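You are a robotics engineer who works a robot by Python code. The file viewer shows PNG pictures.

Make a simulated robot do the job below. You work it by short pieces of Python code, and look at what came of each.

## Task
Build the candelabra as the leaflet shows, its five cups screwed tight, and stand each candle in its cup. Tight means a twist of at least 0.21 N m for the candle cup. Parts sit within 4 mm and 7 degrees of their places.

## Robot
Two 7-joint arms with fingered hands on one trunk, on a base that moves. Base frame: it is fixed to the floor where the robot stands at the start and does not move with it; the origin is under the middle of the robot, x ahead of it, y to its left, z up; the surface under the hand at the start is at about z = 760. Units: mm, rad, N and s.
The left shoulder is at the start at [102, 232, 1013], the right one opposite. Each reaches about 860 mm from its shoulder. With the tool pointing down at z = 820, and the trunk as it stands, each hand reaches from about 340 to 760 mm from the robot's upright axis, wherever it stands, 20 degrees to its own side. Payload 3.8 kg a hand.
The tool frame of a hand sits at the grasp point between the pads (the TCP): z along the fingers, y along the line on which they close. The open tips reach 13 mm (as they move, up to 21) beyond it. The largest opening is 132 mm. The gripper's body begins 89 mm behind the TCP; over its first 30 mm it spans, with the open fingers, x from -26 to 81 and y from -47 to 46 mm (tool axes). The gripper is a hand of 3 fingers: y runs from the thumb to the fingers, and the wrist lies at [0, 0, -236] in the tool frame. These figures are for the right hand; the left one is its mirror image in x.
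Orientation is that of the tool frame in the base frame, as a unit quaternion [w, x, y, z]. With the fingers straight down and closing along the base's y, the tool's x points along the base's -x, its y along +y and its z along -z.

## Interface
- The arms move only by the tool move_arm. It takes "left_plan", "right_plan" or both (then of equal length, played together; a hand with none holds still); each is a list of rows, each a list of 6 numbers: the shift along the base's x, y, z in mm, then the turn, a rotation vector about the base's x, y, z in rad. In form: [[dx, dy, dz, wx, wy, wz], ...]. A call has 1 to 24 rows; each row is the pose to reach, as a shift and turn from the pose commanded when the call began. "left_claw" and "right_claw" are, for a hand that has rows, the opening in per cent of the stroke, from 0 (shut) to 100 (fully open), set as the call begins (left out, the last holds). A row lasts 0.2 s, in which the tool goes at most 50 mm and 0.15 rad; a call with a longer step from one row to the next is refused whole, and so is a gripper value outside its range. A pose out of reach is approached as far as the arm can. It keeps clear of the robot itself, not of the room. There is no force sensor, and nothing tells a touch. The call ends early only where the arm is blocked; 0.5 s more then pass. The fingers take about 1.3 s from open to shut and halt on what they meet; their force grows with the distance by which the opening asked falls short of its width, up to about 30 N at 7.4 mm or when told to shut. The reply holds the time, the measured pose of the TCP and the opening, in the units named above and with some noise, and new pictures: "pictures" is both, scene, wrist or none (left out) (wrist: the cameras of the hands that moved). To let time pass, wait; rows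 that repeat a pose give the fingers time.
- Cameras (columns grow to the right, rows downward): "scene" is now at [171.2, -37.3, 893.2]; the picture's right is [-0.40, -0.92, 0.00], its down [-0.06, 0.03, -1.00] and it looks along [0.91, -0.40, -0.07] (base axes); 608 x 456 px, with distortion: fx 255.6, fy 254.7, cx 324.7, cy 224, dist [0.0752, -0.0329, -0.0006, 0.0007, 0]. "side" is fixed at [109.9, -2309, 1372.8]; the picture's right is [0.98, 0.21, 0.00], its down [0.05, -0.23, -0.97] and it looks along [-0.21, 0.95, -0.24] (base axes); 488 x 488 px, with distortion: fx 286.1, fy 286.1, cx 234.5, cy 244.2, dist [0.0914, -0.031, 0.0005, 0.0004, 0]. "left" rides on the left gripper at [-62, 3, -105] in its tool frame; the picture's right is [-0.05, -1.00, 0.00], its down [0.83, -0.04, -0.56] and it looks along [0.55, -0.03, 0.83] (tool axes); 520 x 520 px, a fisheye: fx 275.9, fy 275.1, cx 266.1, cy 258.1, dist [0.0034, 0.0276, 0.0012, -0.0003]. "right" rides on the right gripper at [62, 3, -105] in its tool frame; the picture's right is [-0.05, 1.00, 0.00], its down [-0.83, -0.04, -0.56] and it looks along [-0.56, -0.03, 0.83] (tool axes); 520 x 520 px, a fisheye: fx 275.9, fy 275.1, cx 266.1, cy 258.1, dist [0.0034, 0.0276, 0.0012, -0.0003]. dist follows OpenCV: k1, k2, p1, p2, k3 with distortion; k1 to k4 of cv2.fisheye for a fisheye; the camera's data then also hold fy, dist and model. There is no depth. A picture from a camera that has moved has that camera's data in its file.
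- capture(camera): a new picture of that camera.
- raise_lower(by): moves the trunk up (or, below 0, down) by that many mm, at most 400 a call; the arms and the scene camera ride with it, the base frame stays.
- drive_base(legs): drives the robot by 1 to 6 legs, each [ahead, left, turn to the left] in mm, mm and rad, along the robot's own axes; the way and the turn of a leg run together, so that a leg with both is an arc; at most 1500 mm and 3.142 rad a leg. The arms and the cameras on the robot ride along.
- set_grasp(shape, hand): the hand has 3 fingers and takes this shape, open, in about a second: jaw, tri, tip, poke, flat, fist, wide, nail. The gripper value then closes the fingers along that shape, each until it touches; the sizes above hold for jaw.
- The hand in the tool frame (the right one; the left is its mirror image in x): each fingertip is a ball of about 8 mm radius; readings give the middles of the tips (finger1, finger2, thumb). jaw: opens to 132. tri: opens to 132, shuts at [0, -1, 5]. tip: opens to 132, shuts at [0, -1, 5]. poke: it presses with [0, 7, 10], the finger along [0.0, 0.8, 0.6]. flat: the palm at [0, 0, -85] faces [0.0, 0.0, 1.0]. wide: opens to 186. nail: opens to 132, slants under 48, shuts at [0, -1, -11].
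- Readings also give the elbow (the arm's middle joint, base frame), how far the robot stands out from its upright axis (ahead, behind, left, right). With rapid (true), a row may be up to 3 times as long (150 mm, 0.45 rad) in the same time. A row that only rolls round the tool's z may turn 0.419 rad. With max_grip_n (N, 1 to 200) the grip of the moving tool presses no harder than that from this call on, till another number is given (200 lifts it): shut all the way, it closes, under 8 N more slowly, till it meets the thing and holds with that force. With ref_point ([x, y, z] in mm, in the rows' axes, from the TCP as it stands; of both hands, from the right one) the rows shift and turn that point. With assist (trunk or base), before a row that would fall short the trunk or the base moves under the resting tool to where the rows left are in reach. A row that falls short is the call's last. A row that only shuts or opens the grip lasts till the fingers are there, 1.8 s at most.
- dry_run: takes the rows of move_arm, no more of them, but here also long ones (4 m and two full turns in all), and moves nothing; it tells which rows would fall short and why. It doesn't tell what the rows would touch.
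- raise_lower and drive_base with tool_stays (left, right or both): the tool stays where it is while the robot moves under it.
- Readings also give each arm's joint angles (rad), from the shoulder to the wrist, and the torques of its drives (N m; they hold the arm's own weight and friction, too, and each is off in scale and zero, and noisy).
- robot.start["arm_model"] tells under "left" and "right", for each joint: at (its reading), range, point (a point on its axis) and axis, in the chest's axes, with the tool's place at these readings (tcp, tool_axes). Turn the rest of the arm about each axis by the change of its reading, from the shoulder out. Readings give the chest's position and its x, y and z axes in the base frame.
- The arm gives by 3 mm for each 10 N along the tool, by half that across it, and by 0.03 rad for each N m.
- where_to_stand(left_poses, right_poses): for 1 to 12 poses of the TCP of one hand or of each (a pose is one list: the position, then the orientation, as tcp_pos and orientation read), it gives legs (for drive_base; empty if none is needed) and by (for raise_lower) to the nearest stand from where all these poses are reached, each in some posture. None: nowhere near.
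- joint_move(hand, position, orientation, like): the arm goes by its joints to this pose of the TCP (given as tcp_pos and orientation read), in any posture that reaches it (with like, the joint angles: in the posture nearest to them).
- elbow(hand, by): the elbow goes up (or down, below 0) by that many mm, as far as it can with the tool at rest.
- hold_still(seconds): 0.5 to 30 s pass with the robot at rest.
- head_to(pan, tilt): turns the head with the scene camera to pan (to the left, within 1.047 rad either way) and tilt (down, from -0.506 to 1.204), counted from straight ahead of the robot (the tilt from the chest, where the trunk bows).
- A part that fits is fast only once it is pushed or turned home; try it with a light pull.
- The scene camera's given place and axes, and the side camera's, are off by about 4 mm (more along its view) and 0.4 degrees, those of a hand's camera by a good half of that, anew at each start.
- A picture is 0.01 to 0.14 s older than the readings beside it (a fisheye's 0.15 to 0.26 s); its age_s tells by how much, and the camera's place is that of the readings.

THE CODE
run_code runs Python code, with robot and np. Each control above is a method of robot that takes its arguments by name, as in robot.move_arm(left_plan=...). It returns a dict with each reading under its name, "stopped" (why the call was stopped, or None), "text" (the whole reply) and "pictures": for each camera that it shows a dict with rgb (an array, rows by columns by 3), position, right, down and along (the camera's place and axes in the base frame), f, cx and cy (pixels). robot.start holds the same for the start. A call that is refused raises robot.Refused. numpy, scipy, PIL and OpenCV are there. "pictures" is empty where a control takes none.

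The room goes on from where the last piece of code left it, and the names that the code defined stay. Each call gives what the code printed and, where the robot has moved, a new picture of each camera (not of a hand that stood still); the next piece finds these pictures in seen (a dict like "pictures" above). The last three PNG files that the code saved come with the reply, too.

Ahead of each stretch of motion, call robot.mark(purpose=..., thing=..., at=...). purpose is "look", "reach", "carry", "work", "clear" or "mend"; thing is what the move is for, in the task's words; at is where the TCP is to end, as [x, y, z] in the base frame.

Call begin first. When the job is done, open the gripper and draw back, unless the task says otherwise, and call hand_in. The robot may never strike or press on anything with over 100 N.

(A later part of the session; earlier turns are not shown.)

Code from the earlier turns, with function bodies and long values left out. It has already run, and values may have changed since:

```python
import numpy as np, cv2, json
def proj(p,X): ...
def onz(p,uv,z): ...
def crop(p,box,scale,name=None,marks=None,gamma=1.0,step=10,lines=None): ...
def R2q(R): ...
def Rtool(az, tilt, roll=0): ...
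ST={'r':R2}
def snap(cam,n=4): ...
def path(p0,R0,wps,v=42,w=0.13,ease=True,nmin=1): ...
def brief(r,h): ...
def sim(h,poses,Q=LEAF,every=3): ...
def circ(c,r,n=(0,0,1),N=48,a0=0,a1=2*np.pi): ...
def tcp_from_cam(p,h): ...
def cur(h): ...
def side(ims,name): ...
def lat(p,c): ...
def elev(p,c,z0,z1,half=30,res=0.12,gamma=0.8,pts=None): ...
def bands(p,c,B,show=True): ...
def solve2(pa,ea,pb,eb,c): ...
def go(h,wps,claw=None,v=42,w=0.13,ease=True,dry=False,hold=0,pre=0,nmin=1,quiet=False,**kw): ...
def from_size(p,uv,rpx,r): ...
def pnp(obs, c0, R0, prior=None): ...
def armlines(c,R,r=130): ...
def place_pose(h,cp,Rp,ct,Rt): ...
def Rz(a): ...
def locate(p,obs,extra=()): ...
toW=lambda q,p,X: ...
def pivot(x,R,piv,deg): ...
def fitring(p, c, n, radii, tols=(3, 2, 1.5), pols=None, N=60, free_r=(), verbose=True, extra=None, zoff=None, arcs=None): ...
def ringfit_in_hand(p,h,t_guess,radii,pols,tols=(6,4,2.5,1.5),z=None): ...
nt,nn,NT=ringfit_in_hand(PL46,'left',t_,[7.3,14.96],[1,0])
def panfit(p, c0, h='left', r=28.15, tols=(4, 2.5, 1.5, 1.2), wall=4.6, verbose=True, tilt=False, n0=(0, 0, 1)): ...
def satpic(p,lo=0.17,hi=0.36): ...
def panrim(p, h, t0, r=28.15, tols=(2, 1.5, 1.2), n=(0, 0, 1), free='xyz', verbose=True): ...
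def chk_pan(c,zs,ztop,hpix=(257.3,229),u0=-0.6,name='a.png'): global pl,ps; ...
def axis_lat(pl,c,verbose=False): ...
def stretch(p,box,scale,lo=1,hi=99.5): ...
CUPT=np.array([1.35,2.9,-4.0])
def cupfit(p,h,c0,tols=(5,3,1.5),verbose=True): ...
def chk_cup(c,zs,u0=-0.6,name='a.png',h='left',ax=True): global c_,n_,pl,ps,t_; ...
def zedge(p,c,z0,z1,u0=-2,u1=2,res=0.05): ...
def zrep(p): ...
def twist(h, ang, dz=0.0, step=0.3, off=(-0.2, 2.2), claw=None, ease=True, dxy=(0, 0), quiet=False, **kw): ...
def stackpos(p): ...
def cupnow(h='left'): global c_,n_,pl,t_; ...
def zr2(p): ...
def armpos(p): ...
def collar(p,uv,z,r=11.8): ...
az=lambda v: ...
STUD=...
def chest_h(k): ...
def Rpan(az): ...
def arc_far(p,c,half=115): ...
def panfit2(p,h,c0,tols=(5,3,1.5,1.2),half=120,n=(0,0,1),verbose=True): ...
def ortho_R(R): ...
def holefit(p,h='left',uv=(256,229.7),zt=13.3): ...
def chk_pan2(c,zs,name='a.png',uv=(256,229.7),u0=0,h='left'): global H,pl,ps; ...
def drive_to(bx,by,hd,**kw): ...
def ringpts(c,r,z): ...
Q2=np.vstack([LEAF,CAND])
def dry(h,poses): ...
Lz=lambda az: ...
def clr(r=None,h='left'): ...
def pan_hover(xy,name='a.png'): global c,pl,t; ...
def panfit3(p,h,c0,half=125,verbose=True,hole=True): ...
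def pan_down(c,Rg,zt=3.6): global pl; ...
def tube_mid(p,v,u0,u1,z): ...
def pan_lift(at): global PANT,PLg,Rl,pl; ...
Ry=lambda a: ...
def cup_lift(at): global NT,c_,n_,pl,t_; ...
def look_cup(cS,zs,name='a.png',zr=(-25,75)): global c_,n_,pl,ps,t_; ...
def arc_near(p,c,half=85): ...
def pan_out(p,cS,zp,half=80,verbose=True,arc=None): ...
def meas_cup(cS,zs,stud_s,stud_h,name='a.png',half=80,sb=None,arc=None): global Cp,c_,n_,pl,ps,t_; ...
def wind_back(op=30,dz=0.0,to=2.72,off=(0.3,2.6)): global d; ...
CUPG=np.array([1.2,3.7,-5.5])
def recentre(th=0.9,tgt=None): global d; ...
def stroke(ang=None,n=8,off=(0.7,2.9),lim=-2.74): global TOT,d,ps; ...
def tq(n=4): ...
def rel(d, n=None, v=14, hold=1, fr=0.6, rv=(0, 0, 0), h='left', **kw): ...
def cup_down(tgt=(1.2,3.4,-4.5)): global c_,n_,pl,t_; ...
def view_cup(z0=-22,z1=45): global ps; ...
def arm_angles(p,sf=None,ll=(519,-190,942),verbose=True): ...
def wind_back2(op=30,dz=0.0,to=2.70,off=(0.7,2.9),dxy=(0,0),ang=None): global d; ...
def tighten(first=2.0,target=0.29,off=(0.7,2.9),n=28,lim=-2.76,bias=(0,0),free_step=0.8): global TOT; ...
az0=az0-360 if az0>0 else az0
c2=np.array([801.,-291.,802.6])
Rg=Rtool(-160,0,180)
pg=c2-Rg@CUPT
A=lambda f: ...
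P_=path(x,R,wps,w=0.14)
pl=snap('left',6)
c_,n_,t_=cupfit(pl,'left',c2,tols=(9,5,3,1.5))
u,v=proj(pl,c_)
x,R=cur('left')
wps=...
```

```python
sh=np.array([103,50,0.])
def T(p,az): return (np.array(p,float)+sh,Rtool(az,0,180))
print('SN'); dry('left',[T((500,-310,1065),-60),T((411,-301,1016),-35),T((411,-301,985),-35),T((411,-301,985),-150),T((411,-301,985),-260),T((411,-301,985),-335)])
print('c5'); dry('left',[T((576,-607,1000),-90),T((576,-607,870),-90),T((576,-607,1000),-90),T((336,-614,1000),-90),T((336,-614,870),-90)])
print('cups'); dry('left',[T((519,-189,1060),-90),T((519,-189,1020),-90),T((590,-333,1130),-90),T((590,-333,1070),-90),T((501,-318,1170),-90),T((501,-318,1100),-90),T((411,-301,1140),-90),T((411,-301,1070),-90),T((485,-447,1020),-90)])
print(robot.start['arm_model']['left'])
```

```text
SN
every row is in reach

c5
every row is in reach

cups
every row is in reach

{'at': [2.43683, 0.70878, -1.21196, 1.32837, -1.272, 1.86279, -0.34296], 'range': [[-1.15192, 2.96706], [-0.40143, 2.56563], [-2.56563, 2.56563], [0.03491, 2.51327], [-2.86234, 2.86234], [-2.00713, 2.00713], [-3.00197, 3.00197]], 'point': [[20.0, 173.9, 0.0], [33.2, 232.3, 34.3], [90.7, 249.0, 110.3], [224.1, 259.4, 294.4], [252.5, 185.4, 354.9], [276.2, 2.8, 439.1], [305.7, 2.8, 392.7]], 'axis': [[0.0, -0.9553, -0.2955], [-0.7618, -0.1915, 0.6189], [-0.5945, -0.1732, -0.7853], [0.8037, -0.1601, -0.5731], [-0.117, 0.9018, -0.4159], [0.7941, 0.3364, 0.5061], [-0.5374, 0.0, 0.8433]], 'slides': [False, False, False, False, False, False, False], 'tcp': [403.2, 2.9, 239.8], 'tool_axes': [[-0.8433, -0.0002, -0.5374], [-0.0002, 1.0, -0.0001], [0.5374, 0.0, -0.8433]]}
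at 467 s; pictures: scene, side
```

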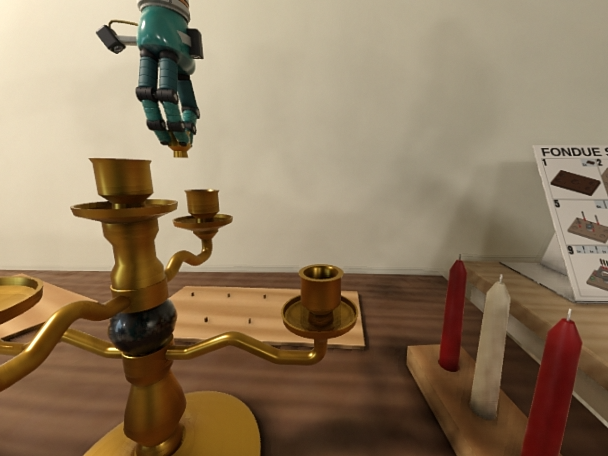

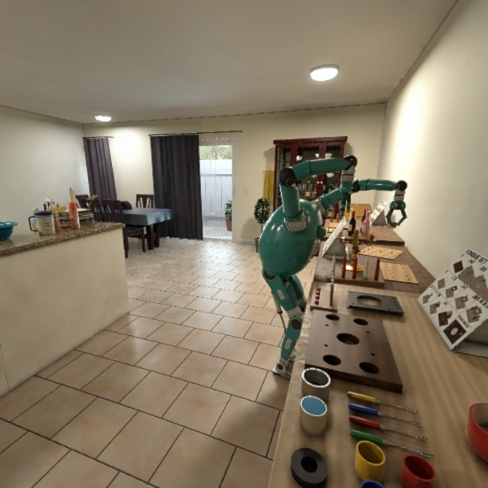

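```python
robot.mark(purpose='carry',thing='candle cup',at=[411.,-301.,986.])
r=drive_to(13,-434,-0.253)
r=robot.head_to(pan=0.6,tilt=0.15); ST['r']=r; print(r['head pan, tilt'],r['left_tcp_pos'])
ps=snap('scene',10); pl=snap('left',8); print(ps['position'])
side([elev(ps,STUD['SN'],935,1000,half=40,res=0.13),elev(ps,np.array([501.5,-318,0]),965,1030,half=40,res=0.13)],'a.png')
```

```text
[-89.71245994861617, -70.08704965946234, 0.0]
None [12.4, -433.1, -0.257] 468.9
[0.6, 0.148] [625.7, -309.0, 1060.7]
[ 202.313 -433.712 1018.159]
at 470 s; pictures: scene, right, left, side, a.png
```

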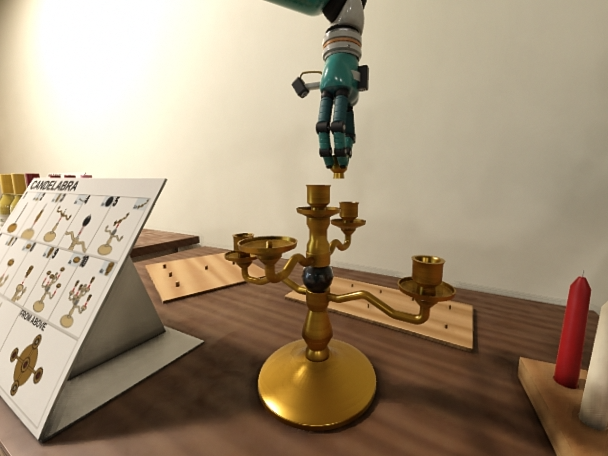

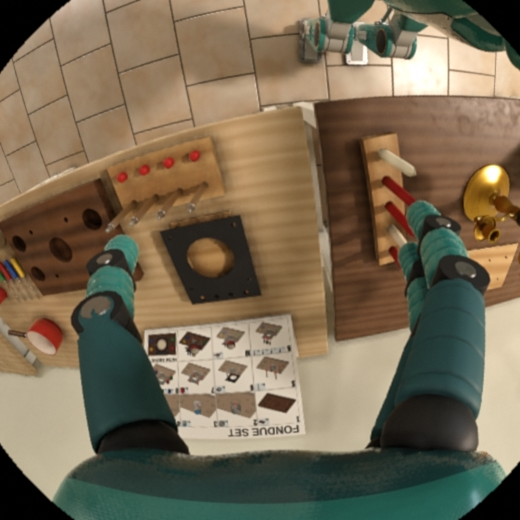

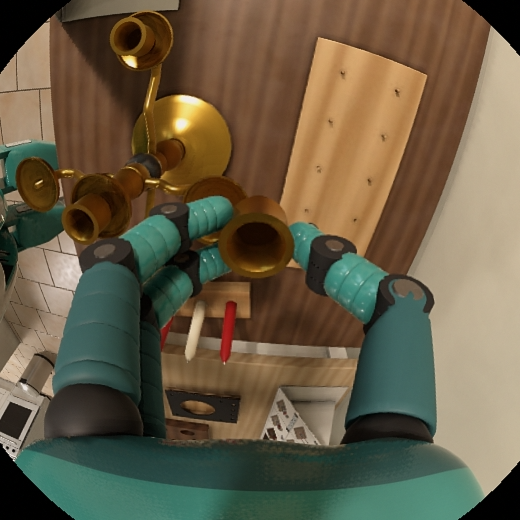

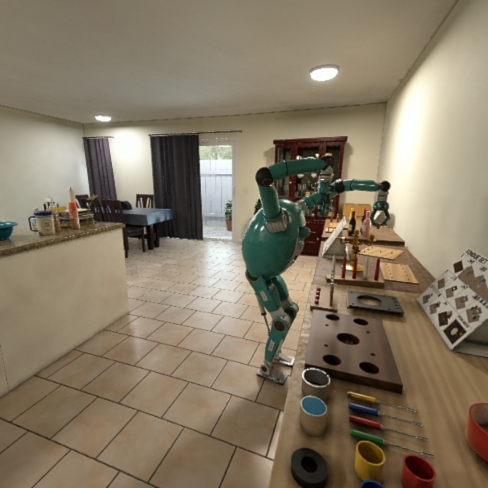

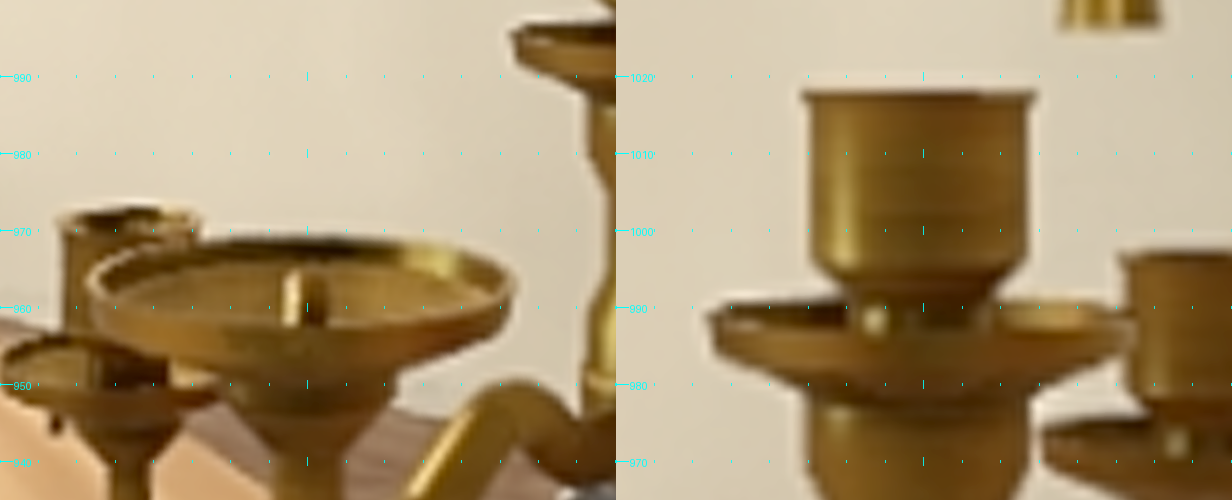

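```python
cS=np.array([411.5,-302.,951.5]); zs=964.3
R1=Rtool(-33,0,180)
p1=np.r_[cS[:2],zs+20+37.4]-R1@t_
x,R=cur('left')
wps=[(np.array([550,-305,1072.]),Rtool(-73,0,180)),(np.array([460,-301,1072.]),Rtool(-50,0,180)),(p1+[6,0,32],Rtool(-37,0,180)),(p1,R1)]
P_=path(x,R,wps,v=36); 
for p,_ in P_: print(p.round())
robot.mark(purpose='carry',thing='candle cup',at=[411.,-301.,986.])
r=go('left',wps,v=36,hold=3)
look_cup(cS,zs); clr()
```

```text
[ 610. -308. 1064.]
[ 583. -307. 1069.]
[ 556. -305. 1072.]
[ 528. -304. 1072.]
[ 501. -302. 1072.]
[ 474. -301. 1072.]
[ 449. -301. 1070.]
[ 426. -301. 1056.]
[ 414. -301. 1031.]
[ 413. -301. 1016.]
left t 472.9 stop None tcp [ 413.9 -300.8 1016.8] z [ 0.004  0.001 -1.   ] y [-0.548 -0.836 -0.003] w 21.2 
   q [ 2.57  1.56 -1.91  2.3  -1.12  1.4   2.38] elb [334.5, -16.0, 1292.2] leafclear 171 tau [6.37, -3.28, 2.32, -2.0, -0.13, 0.07, -0.05]
   NOTE ["left joints allow a turn about the tool's z of: [5.411, -0.698]"]
ring [ 411.06 -302.04 1020.9 ] n [ 0.005 -0.025  1.   ] r [16.2  12.47] med res 0.23
   cup in tool [-0.71  1.87 -6.26] n tool [ 0.019  0.014 -1.   ]
tcp [ 412.7  -300.85 1014.65] zb 983.5 bottom [ 410.86 -301.09  983.51]
clear of candelabra 196 leaflet 171
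at 473 s; pictures: scene, left, side, a.png
```

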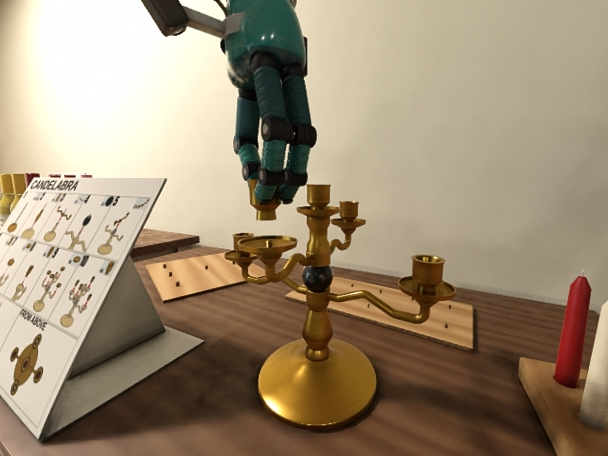

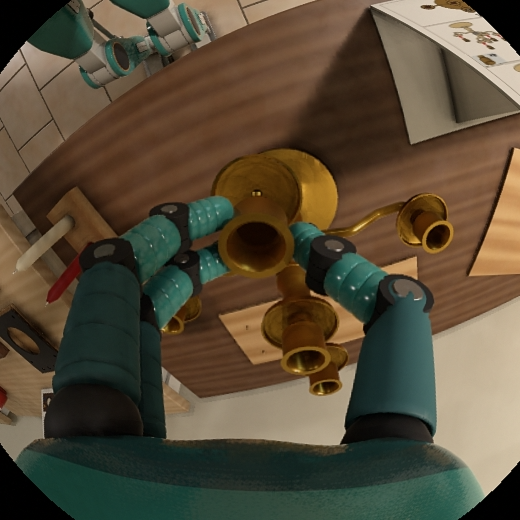

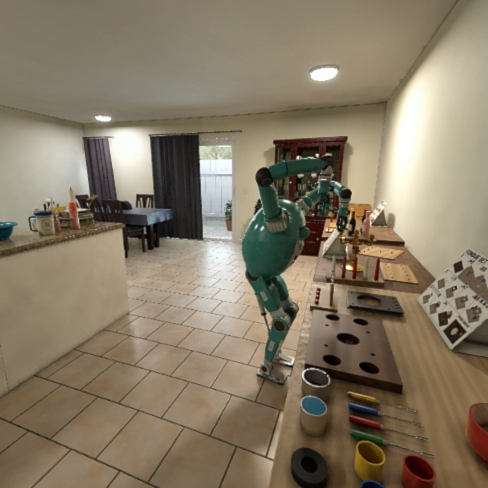

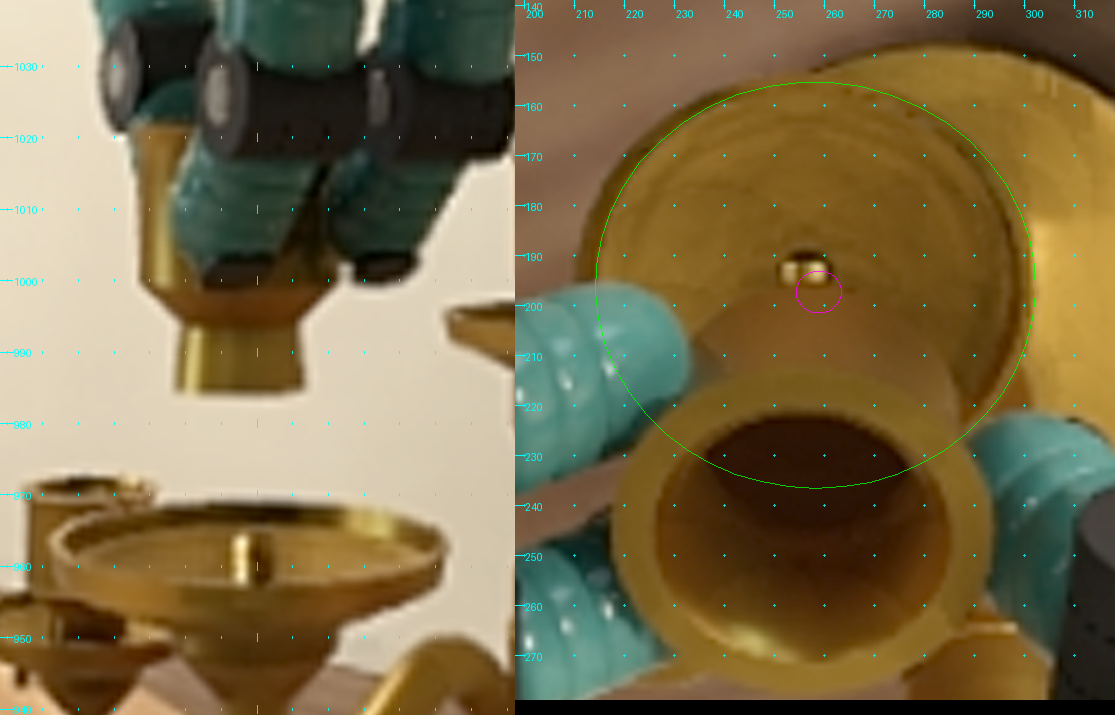

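```python
PLh=pl; L=lat(pl,cS); st=onz(pl,(256,193),956)
C0=pan_out(PLh,st,zs-3.3); u,v=proj(pl,np.r_[C0[:2],zs-6]); qs=stretch(pl,(u-10,v-8,u+10,v+8),1)
im2=crop(qs,(u-14,v-12,u+14,v+10),20,step=5,lines=[circ(np.r_[C0[:2],zs-9.8],3.5)])
o,pts=bands(ps,cS,[(959,963,2.8,1.0,-0.8),(986,989,9,1.5,-2.3),(990,993,8.7,1.5,-2.3)])
side([elev(ps,cS,950,1005,half=32,res=0.11,pts=pts),im2],'a.png')
crop(pl,(195,140,320,240),6,'b.png',lines=[circ(C0[:3],C0[3])],gamma=0.7)
```

```text
circle [ 411.78 -303.78  961.     28.25] med res 0.12
scene lat [ 0.53 -0.85  0.  ] z961:-0.25(r2.7) z988:-2.37(r9.0) z992:-2.44(r8.6)
at 473 s; pictures: a.png, b.png
```

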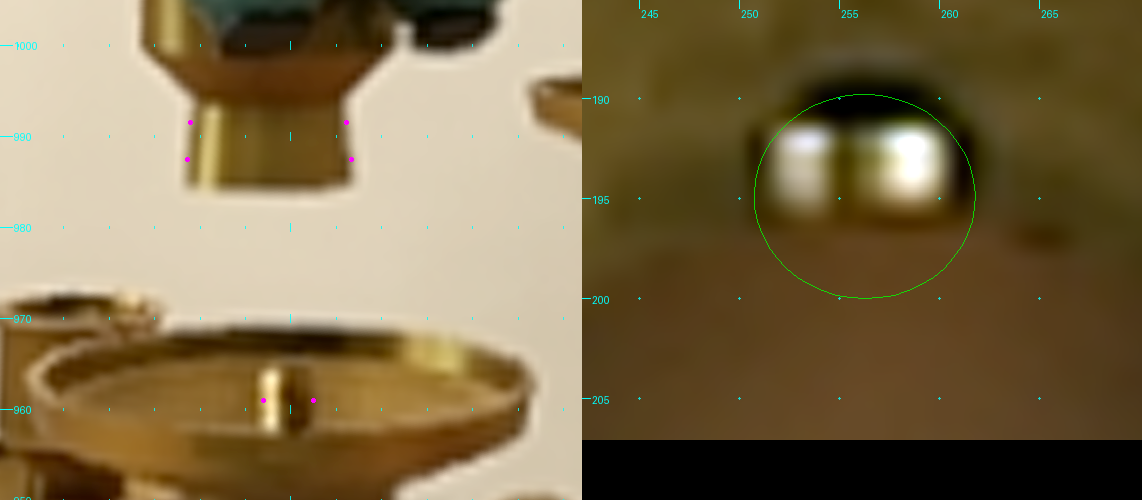

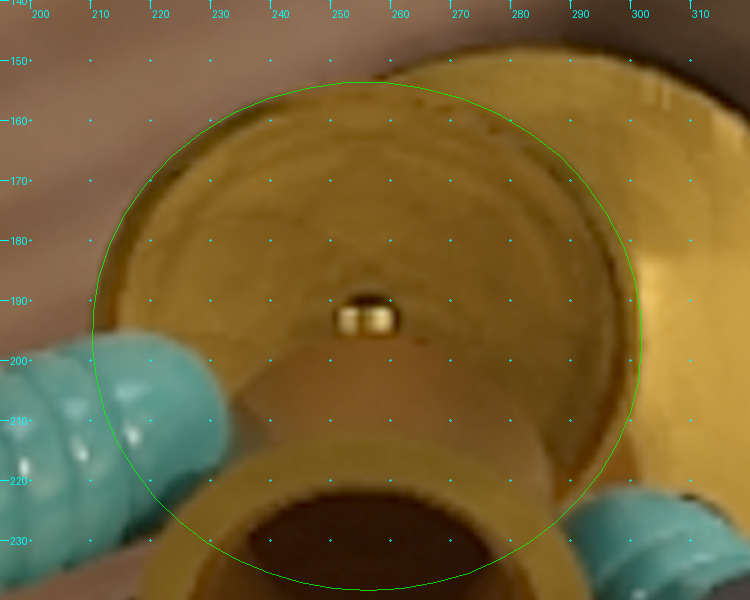

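```python
x,R=tcp_from_cam(pl,'left'); st=onz(pl,(256,193.5),956.5)
cS2=cS+solve2(ps,-0.55,pl,L@(st-cS),cS); print(cS2,st)
SH=L*(L@(st-C0[:3])); print('SH',L@SH)
bot=c_-37.4*(0.5*n_-0.5*R[:,2]); eh=L@(st-bot); d=solve2(ps,1.8,pl,eh,cS); print(eh,d)
cS=cS2
r=rel(d+[0,0,-17.5],v=7,hold=2)
d=meas_cup(cS,zs,0.0,SH,sb=(959,962.5))
```

```text
[ 409.582 -302.557  951.5  ] [ 410.253 -302.994  956.5  ]
SH 0.1785887464929476
1.6625842139540616 [ 0.112 -2.056  0.   ]
left t 474.2 stop None tcp [ 414.4 -301.8  997.7] z [ 0.004  0.001 -1.   ] y [-0.548 -0.836 -0.003] w 21.2 
   q [ 2.53  1.54 -1.92  2.33 -1.16  1.36  2.4 ] elb [338.0, -17.7, 1289.4] leafclear 165 tau [6.34, -3.26, 2.22, -1.52, -0.17, 0.08, -0.03]
   NOTE ["left joints allow a turn about the tool's z of: [5.411, -0.524]"]
ring [ 412.55 -303.56 1003.67] n [ 0.01  -0.021  1.   ] r [16.2  12.47] med res 0.23
   cup in tool [-0.68  1.87 -6.2 ] n tool [ 0.023  0.01  -1.   ]
scene lat [ 0.53 -0.85  0.  ] z971:-0.80(r8.9) z961:0.25(r2.8)
circle [ 413.71 -304.07  961.     28.59] med res 0.1
tcp [ 414.17 -302.37  997.48] zb 966.3 err scene 1.04 err hand 0.21 -> d [ 0.74 -0.76  0.  ]  hand-only d [ 1.18 -1.06]
at 474 s; pictures: scene, left, side, a.png
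```

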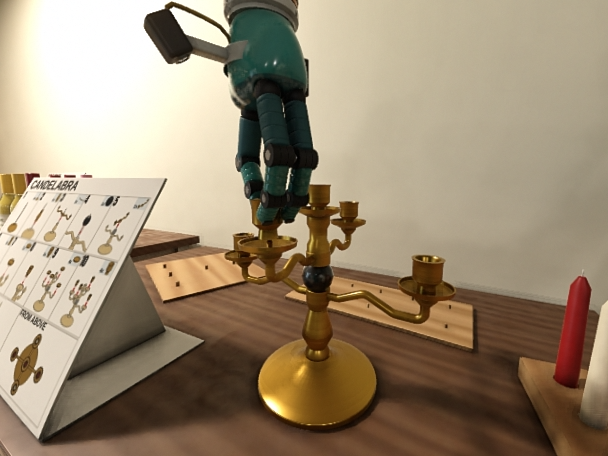

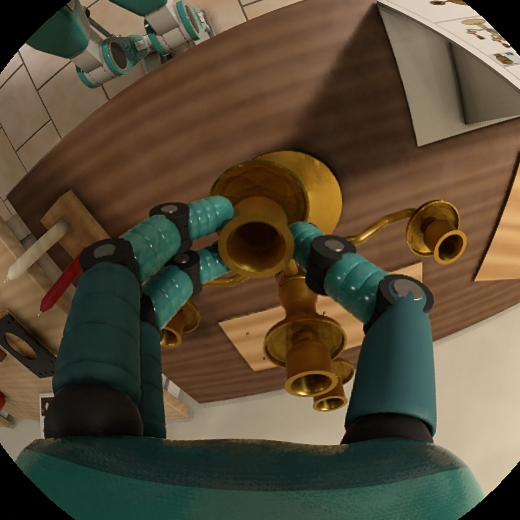

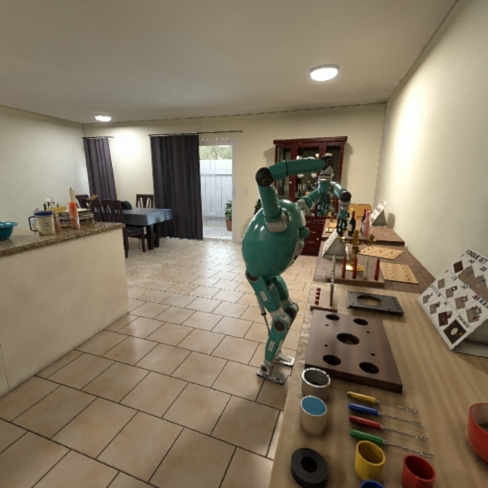

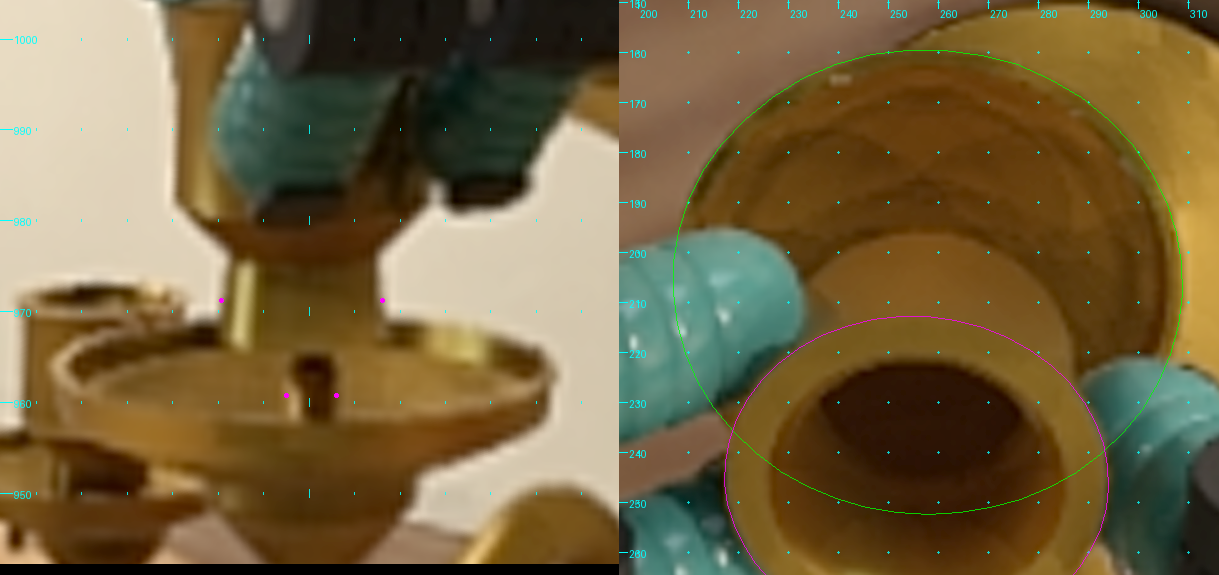

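```python
r=robot.move_arm(left_plan=[[0.45,-0.55,-1,0,0,0],[0.45,-0.55,-2.5,0,0,0],[0.45,-0.55,-4.5,0,0,0],[0.45,-0.55,-6.5,0,0,0],[0.45,-0.55,-8.5,0,0,0]]); ST['r']=r; brief(r,'left')
d=meas_cup(cS,zs,0.1,SH)
```

```text
left t 475.5 stop None tcp [ 414.6 -302.1  989.9] z [ 0.004  0.001 -1.   ] y [-0.548 -0.836 -0.003] w 21.1 
   q [ 2.51  1.54 -1.92  2.33 -1.18  1.34  2.4 ] elb [341.9, -19.9, 1285.5] leafclear 163 tau [6.35, -3.05, 2.54, -1.54, -0.48, -0.05, 0.01]
   NOTE ["left joints allow a turn about the tool's z of: [5.411, -0.524]"]
ring [ 413.43 -303.43  995.67] n [ 0.019 -0.026  0.999] r [16.2  12.47] med res 0.17
   cup in tool [-0.5   1.85 -6.16] n tool [ 0.03   0.007 -1.   ]
scene lat [ 0.53 -0.85  0.  ] z963:1.15(r8.0)
circle [ 412.44 -302.41  961.     28.24] med res 0.09
tcp [ 414.87 -302.14  989.52] zb 958.3 err scene -1.05 err hand 0.16 -> d [-1.09  0.56  0.  ]  hand-only d [-0.77  0.34]
at 476 s; pictures: scene, left, side, a.png
```

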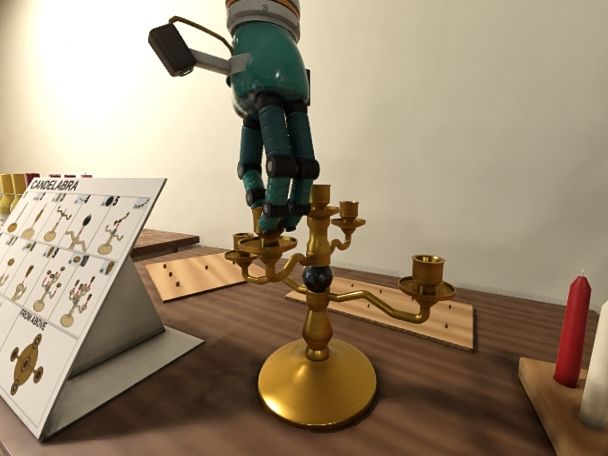

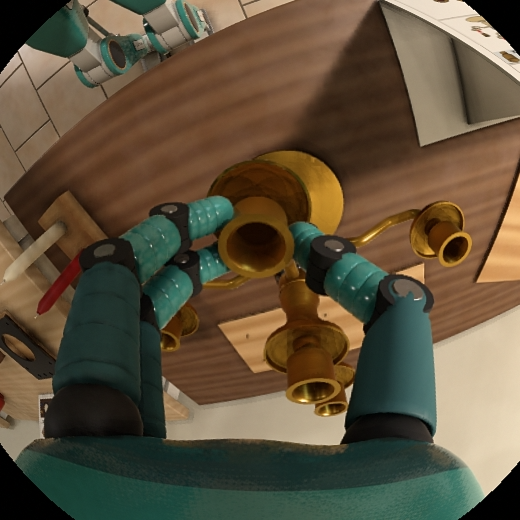

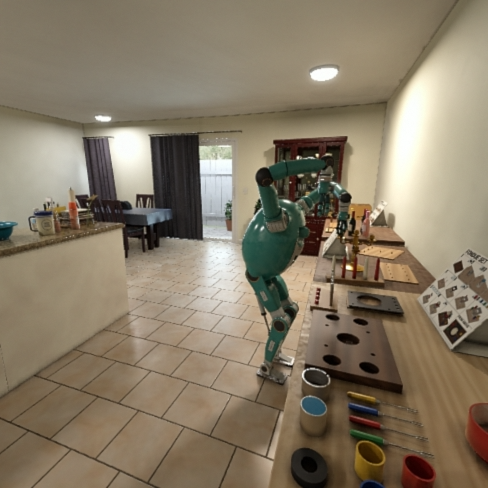

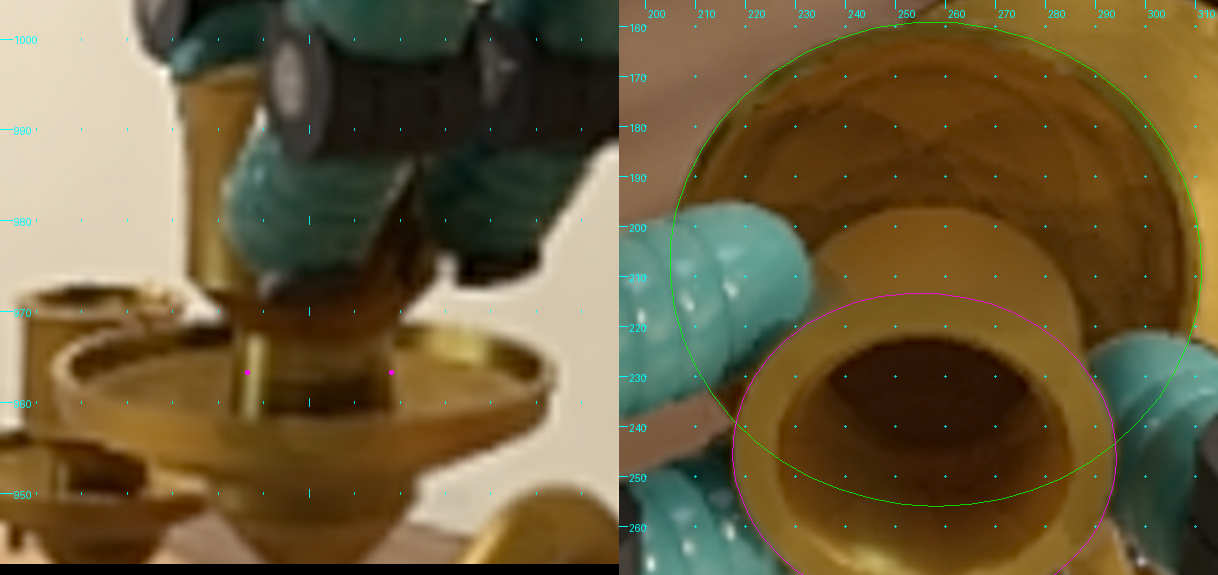

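```python
r=robot.move_arm(left_plan=[[-0.5,0.3,-1.1,0,0,0]]); ST['r']=r; brief(r,'left')
robot.mark(purpose='work',thing='candle cup',at=[413.,-302.,986.])
r=twist('left',5.2,dz=0.8,off=(-0.8,1.4),step=0.33); TOT=5.2
d=cupnow(); view_cup()
```

```text
left t 475.9 stop None tcp [ 414.6 -302.2  989.6] z [ 0.004 -0.001 -1.   ] y [-0.548 -0.836 -0.001] w 21.1 
   q [ 2.51  1.54 -1.92  2.33 -1.18  1.34  2.4 ] elb [341.9, -19.9, 1285.5] leafclear 163 tau [5.14, -3.22, 1.77, -1.1, -0.45, -0.15, 0.04]
   NOTE ["left joints allow a turn about the tool's z of: [5.411, -0.524]"]
left t 479.9 stop None tcp [ 412.8 -302.   988.6] z [-0.001  0.006 -1.   ] y [ 0.48  -0.877 -0.006] w 20.4 
   q [ 2.2   1.56 -1.56  2.34 -1.22  1.45 -2.75] elb [353.5, -8.1, 1251.4] leafclear 163 tau [6.31, -1.59, 1.92, -0.47, 0.4, 0.03, -0.02]
   NOTE ["left joints allow a turn about the tool's z of: [0.175, -5.76]"]
ring [ 414.49 -303.89  994.33] n [ 0.007 -0.005  1.   ] r [16.2  12.47] med res 0.15
   cup in tool [-0.25  2.38 -6.27] n tool [ 0.008  0.004 -1.   ]
at 480 s; pictures: scene, left, side, a.png
```

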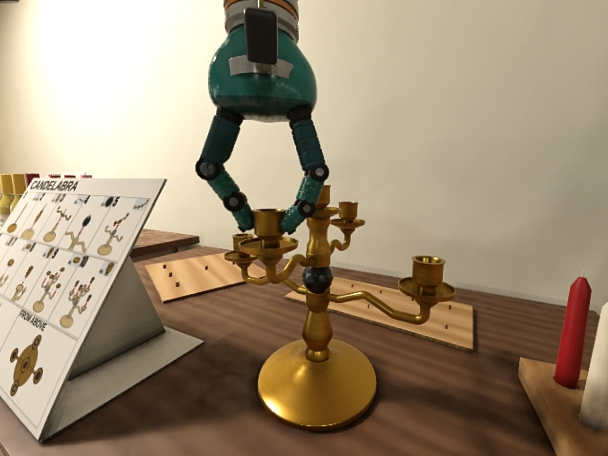

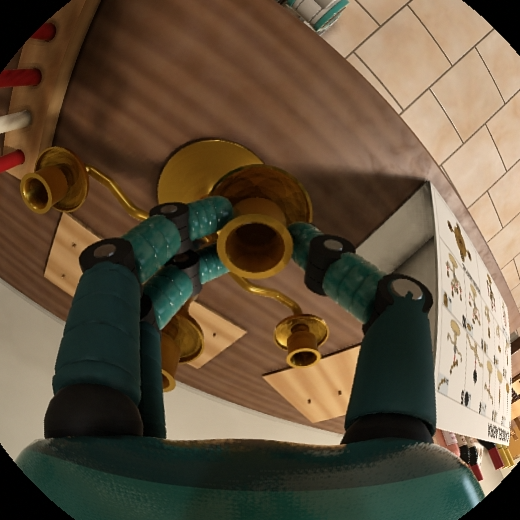

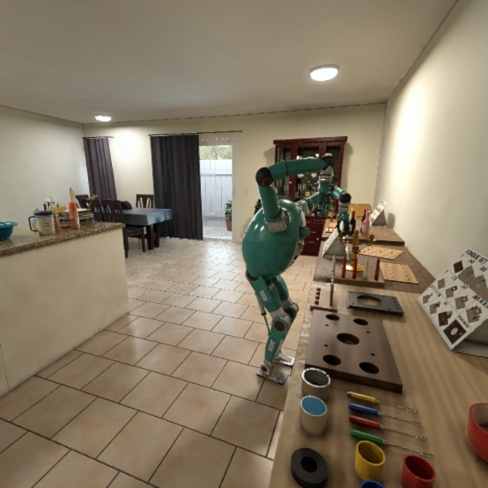

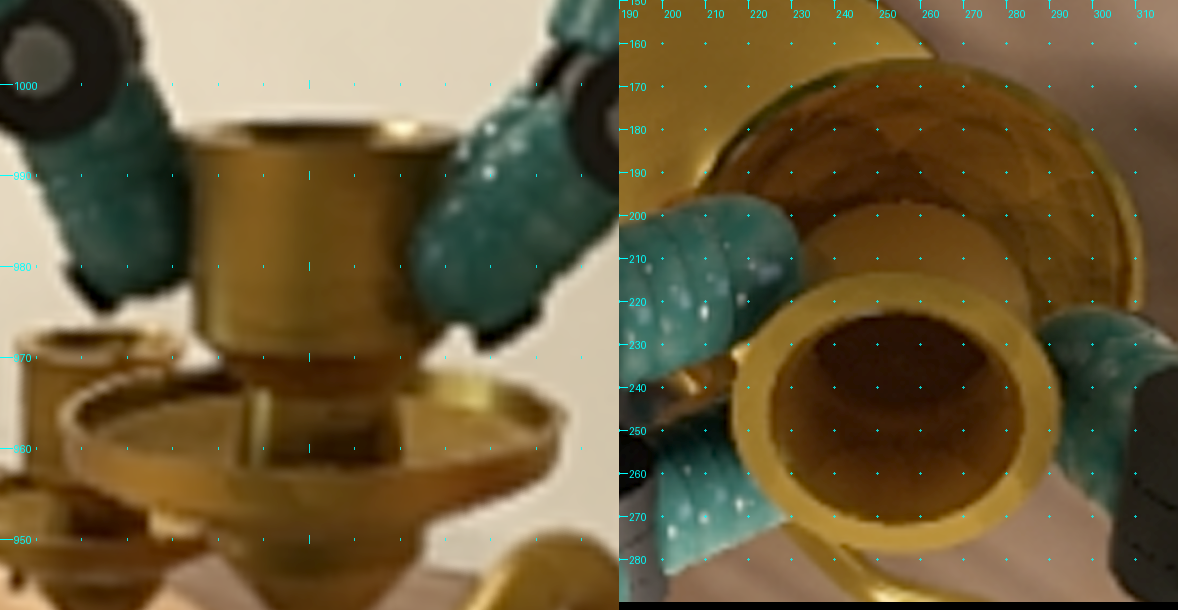

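```python
wind_back2(dz=-0.5,ang=5.4,off=(0.2,2.4))
recentre(th=1.4)
if np.linalg.norm((t_-CUPG)[:2])<1.6:
    r=stroke(ang=5.4); view_cup()
```

```text
left t 481.0 stop None tcp [ 413.5 -302.2  988.9] z [-0.003  0.005 -1.   ] y [ 0.486 -0.874 -0.006] w 39.5 
   q [ 2.2   1.56 -1.56  2.34 -1.21  1.45 -2.74] elb [353.5, -8.1, 1251.4] leafclear 163 tau [6.38, -1.27, 2.35, -1.32, -0.21, 0.03, 0.01]
   NOTE ["left joints allow a turn about the tool's z of: [0.175, -5.76]"]
   tips [[-12.3, 27.5, 5.6], [11.8, 28.7, 5.2], [-0.4, -27.7, 3.7]]
left t 484.5 stop None tcp [ 414.7 -301.8  988.4] z [ 0.005 -0.007 -1.   ] y [-0.364 -0.932  0.005] w 39.4 
   q [ 2.52  1.55 -1.95  2.33 -1.19  1.33  2.6 ] elb [343.2, -16.1, 1284.0] leafclear 161 tau [5.45, -3.04, 1.97, -1.49, -0.25, -0.05, -0.03]
   NOTE ["left joints allow a turn about the tool's z of: [5.585, -0.349]"]
ring [ 413.84 -305.52  993.33] n [ 0.027 -0.01   1.   ] r [16.2  12.47] med res 0.15
   cup in tool [-0.08  3.94 -6.18] n tool [ 0.033  0.003 -1.   ]
d [-0.69 -0.74 -0.81]
left t 485.8 stop None tcp [ 414.4 -302.1  988.6] z [ 0.003 -0.007 -1.   ] y [-0.369 -0.929  0.005] w 21.6 
   q [ 2.52  1.55 -1.94  2.33 -1.19  1.33  2.6 ] elb [343.2, -16.1, 1284.0] leafclear 162 tau [5.66, -3.73, 2.05, -1.59, -0.33, 0.31, -0.01]
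   NOTE ["left joints allow a turn about the tool's z of: [5.585, -0.349]"]
   tips [[-12.7, 20.5, 6.2], [12.7, 19.0, 5.8], [-0.2, -19.5, 4.5]]
left t 489.9 stop None tcp [ 412.6 -301.5  988. ] z [ 0.007 -0.002 -1.   ] y [ 0.483 -0.876  0.005] w 20.6 
   q [ 2.17  1.56 -1.53  2.35 -1.22  1.45 -2.74] elb [352.7, -8.7, 1250.4] leafclear 162 tau [6.17, -1.19, 2.06, -1.03, 0.11, -0.03, -0.02]
   NOTE ["left joints allow a turn about the tool's z of: [0.175, -5.76]"]
ring [ 413.74 -305.46  993.31] n [0.007 0.002 1.   ] r [16.2  12.47] med res 0.15
   cup in tool [ 0.58  3.07 -6.58] n tool [ 0.011  0.007 -1.   ]
TOT 10.6 J7 torque -0.02
at 490 s; pictures: scene, side, a.png
```

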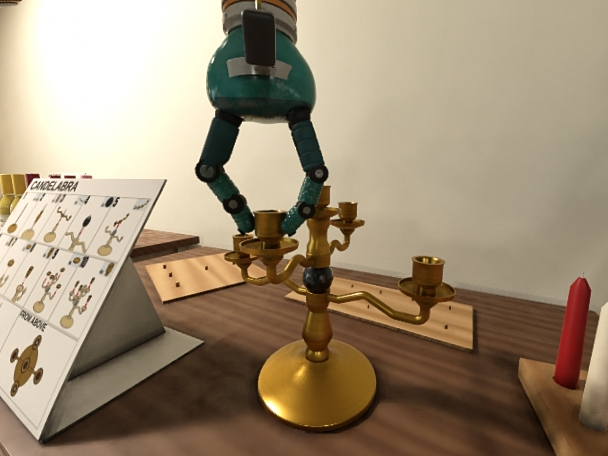

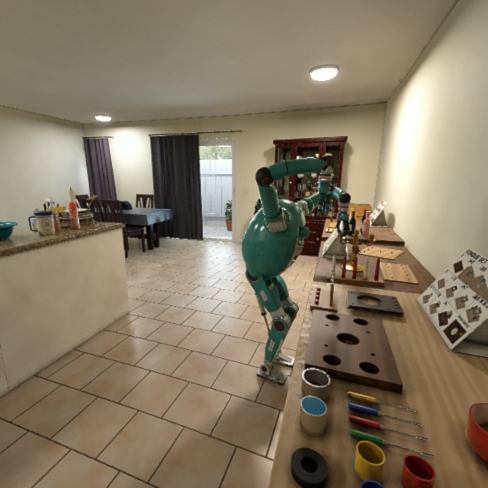

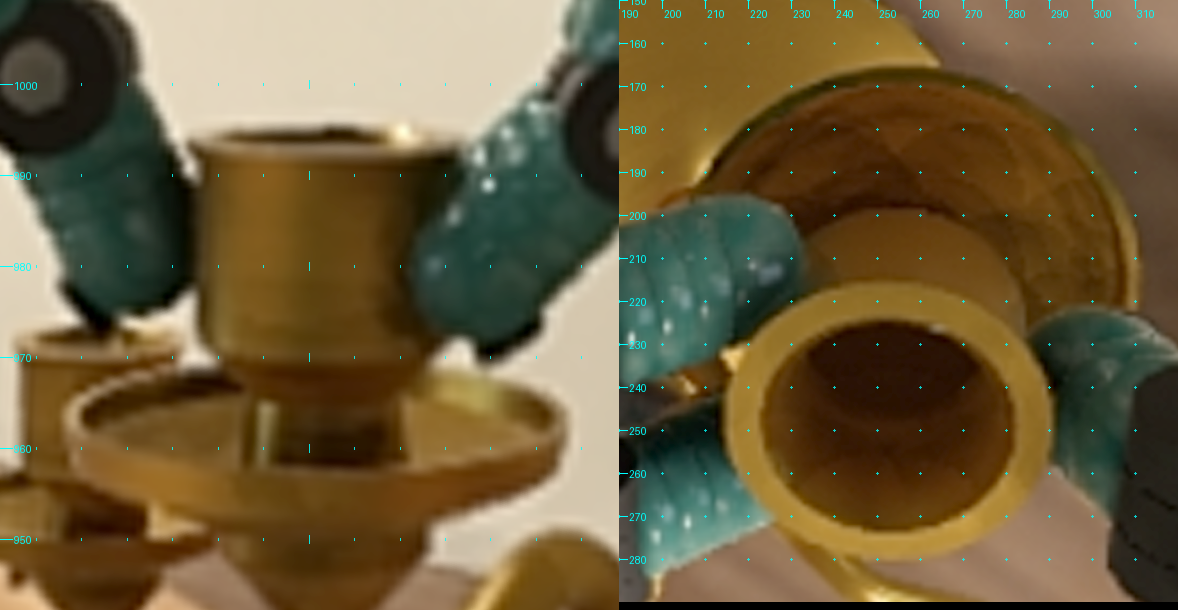

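```python
wind_back2(dz=-0.5,ang=5.4)
recentre(th=1.5)
if np.linalg.norm((t_-CUPG)[:2])<1.6:
    r=stroke(ang=5.4); view_cup()
```

```text
left t 491.1 stop None tcp [ 412.3 -301.7  987.7] z [ 0.007 -0.002 -1.   ] y [ 0.484 -0.875  0.005] w 38.3 
   q [ 2.17  1.56 -1.53  2.35 -1.22  1.45 -2.74] elb [351.1, -11.9, 1249.6] leafclear 162 tau [6.01, -1.02, 2.25, -1.22, -0.18, 0.04, -0.03]
   NOTE ["left joints allow a turn about the tool's z of: [0.175, -5.76]"]
   tips [[-12.1, 27.7, 5.8], [11.5, 27.3, 6.4], [0.3, -29.0, 3.8]]
left t 494.4 stop None tcp [ 415.5 -302.7  989.5] z [ 0.002 -0.    -1.   ] y [-0.362 -0.932 -0.   ] w 38.6 
   q [ 2.52  1.54 -1.94  2.33 -1.18  1.33  2.6 ] elb [341.3, -17.6, 1283.4] leafclear 163 tau [5.47, -3.75, 2.1, -1.57, -0.12, 0.04, -0.07]
   NOTE ["left joints allow a turn about the tool's z of: [5.585, -0.349]"]
ring [ 414.22 -304.17  994.26] n [ 0.025 -0.011  1.   ] r [16.2  12.47] med res 0.16
   cup in tool [ 0.52  4.02 -6.3 ] n tool [ 0.027  0.    -1.   ]
d [-0.17 -1.03 -0.7 ]
left t 495.9 stop None tcp [ 416.6 -301.2  989.2] z [ 0.002 -0.    -1.   ] y [-0.368 -0.93  -0.   ] w 22.0 
   q [ 2.52  1.54 -1.94  2.33 -1.18  1.33  2.6 ] elb [337.6, -21.5, 1285.6] leafclear 162 tau [5.67, -3.16, 2.13, -1.36, -0.16, 0.24, -0.02]
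   NOTE ["left joints allow a turn about the tool's z of: [5.585, -0.349]"]
   tips [[-11.5, 20.9, 5.4], [12.1, 19.8, 5.1], [0.0, -19.3, 4.3]]
left t 500.0 stop None tcp [ 413.7 -302.3  988. ] z [-0.004  0.001 -1.   ] y [ 0.484 -0.875 -0.003] w 22.0 
   q [ 2.18  1.56 -1.55  2.34 -1.22  1.45 -2.75] elb [354.0, -12.7, 1252.0] leafclear 163 tau [6.16, -0.54, 2.86, -1.22, -0.45, -0.27, -0.02]
   NOTE ["left joints allow a turn about the tool's z of: [0.175, -5.76]"]
ring [ 414.13 -304.47  992.05] n [0.01  0.005 1.   ] r [16.2  12.47] med res 0.16
   cup in tool [ 0.3   3.15 -5.73] n tool [ 0.008 -0.003 -1.   ]
TOT 16.0 J7 torque -0.02
at 500 s; pictures: scene, side, a.png
```

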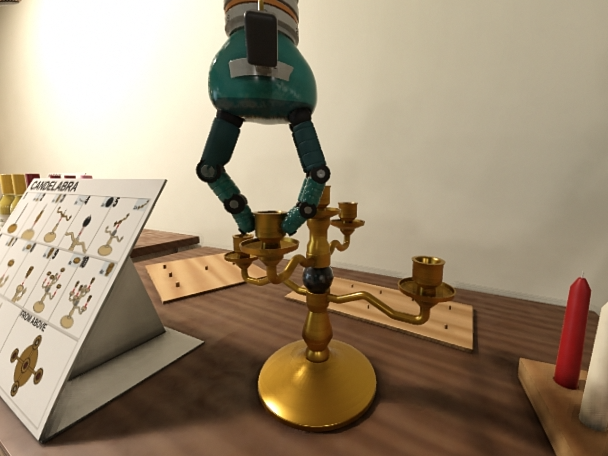

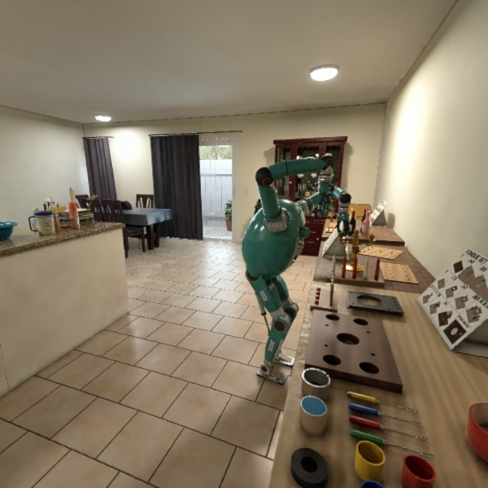

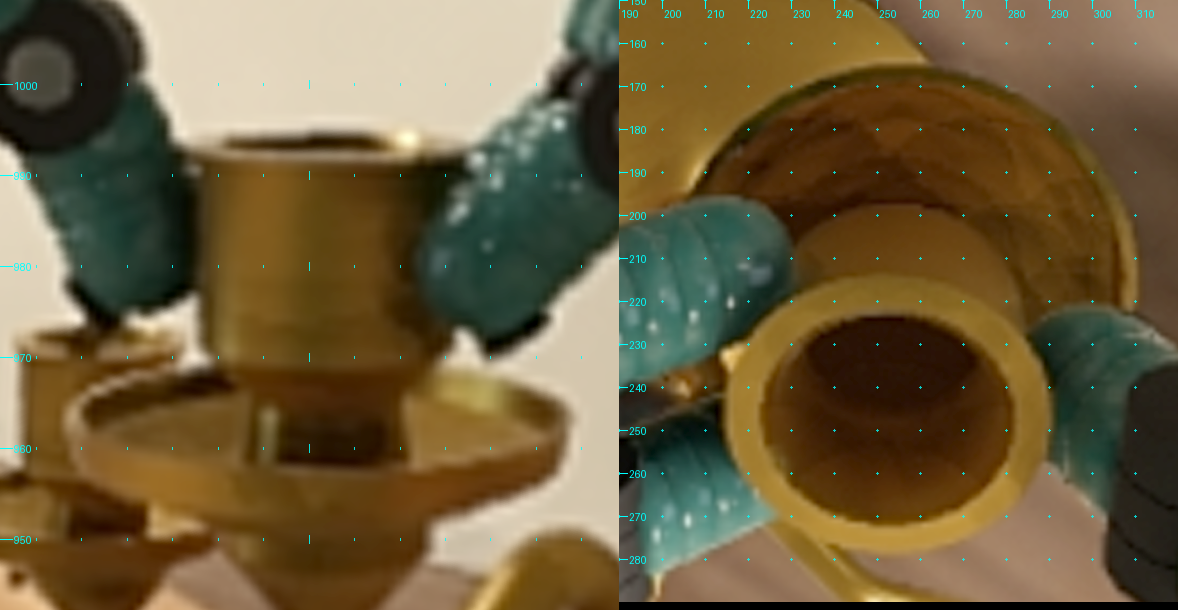

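```python
wind_back2(dz=0.0,ang=5.4)
recentre(th=1.5)
if np.linalg.norm((t_-CUPG)[:2])<1.6:
    ok=tighten(first=2.9,target=0.30,bias=(-0.3,-2.0)); print(ok); d=cupnow(); view_cup()
```

```text
left t 501.2 stop None tcp [ 413.8 -302.3  988.2] z [-0.002  0.001 -1.   ] y [ 0.486 -0.874 -0.002] w 37.9 
   q [ 2.18  1.56 -1.55  2.34 -1.22  1.45 -2.74] elb [354.0, -12.7, 1252.0] leafclear 163 tau [6.18, -0.86, 2.19, -1.01, -0.16, 0.02, 0.0]
   NOTE ["left joints allow a turn about the tool's z of: [0.175, -5.76]"]
   tips [[-12.4, 27.4, 5.5], [12.6, 27.4, 6.1], [0.3, -28.8, 4.3]]
left t 504.6 stop None tcp [ 416.5 -300.7  987.6] z [-0.001 -0.004 -1.   ] y [-0.365 -0.931  0.004] w 38.2 
   q [ 2.5   1.54 -1.93  2.33 -1.19  1.33  2.6 ] elb [339.3, -15.9, 1284.3] leafclear 160 tau [5.73, -3.3, 2.31, -1.38, -0.11, 0.15, 0.02]
   NOTE ["left joints allow a turn about the tool's z of: [5.585, -0.349]"]
ring [ 411.84 -306.04  991.61] n [ 0.024 -0.008  1.   ] r [16.2  12.47] med res 0.17
   cup in tool [ 0.19  5.67 -5.11] n tool [ 0.025  0.002 -1.   ]
d [-1.08 -2.45 -1.88]
ring [ 412.69 -306.55  992.04] n [ 0.021 -0.008  1.   ] r [16.2  12.47] med res 0.16
   cup in tool [ 0.21  4.54 -6.14] n tool [ 0.023  0.002 -1.   ]
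left t 506.5 stop None tcp [ 413.5 -303.3  987.3] z [-0.001 -0.004 -1.   ] y [-0.365 -0.931  0.004] w 20.6 
   q [ 2.5   1.54 -1.93  2.34 -1.19  1.33  2.61] elb [341.7, -17.0, 1281.9] leafclear 163 tau [6.14, -3.04, 2.61, -0.76, 0.35, -0.26, -0.06]
   NOTE ["left joints allow a turn about the tool's z of: [5.585, -0.349]"]
   tips [[-11.7, 18.1, 5.2], [11.9, 18.4, 5.1], [-0.3, -18.1, 4.2]]
TOT 18.9 J7 -0.24 tau [7.4, -2.41, 3.87, -1.45, -0.35, -1.28, -0.1] w 20.7
TOT 19.7 J7 -1.03 tau [6.65, -2.71, 2.84, -1.04, 0.0, -0.9, -0.27] w 20.8
TOT 20.0 J7 -1.35 tau [5.63, -2.84, 2.62, -1.33, -0.34, -0.85, -0.34] w 20.8
True
ring [ 415.52 -305.76  992.53] n [0.004 0.002 1.   ] r [16.2  12.47] med res 0.1
   cup in tool [ 1.57  3.95 -7.15] n tool [ 0.003  0.006 -1.   ]
at 511 s; pictures: scene, left, side, a.png
```

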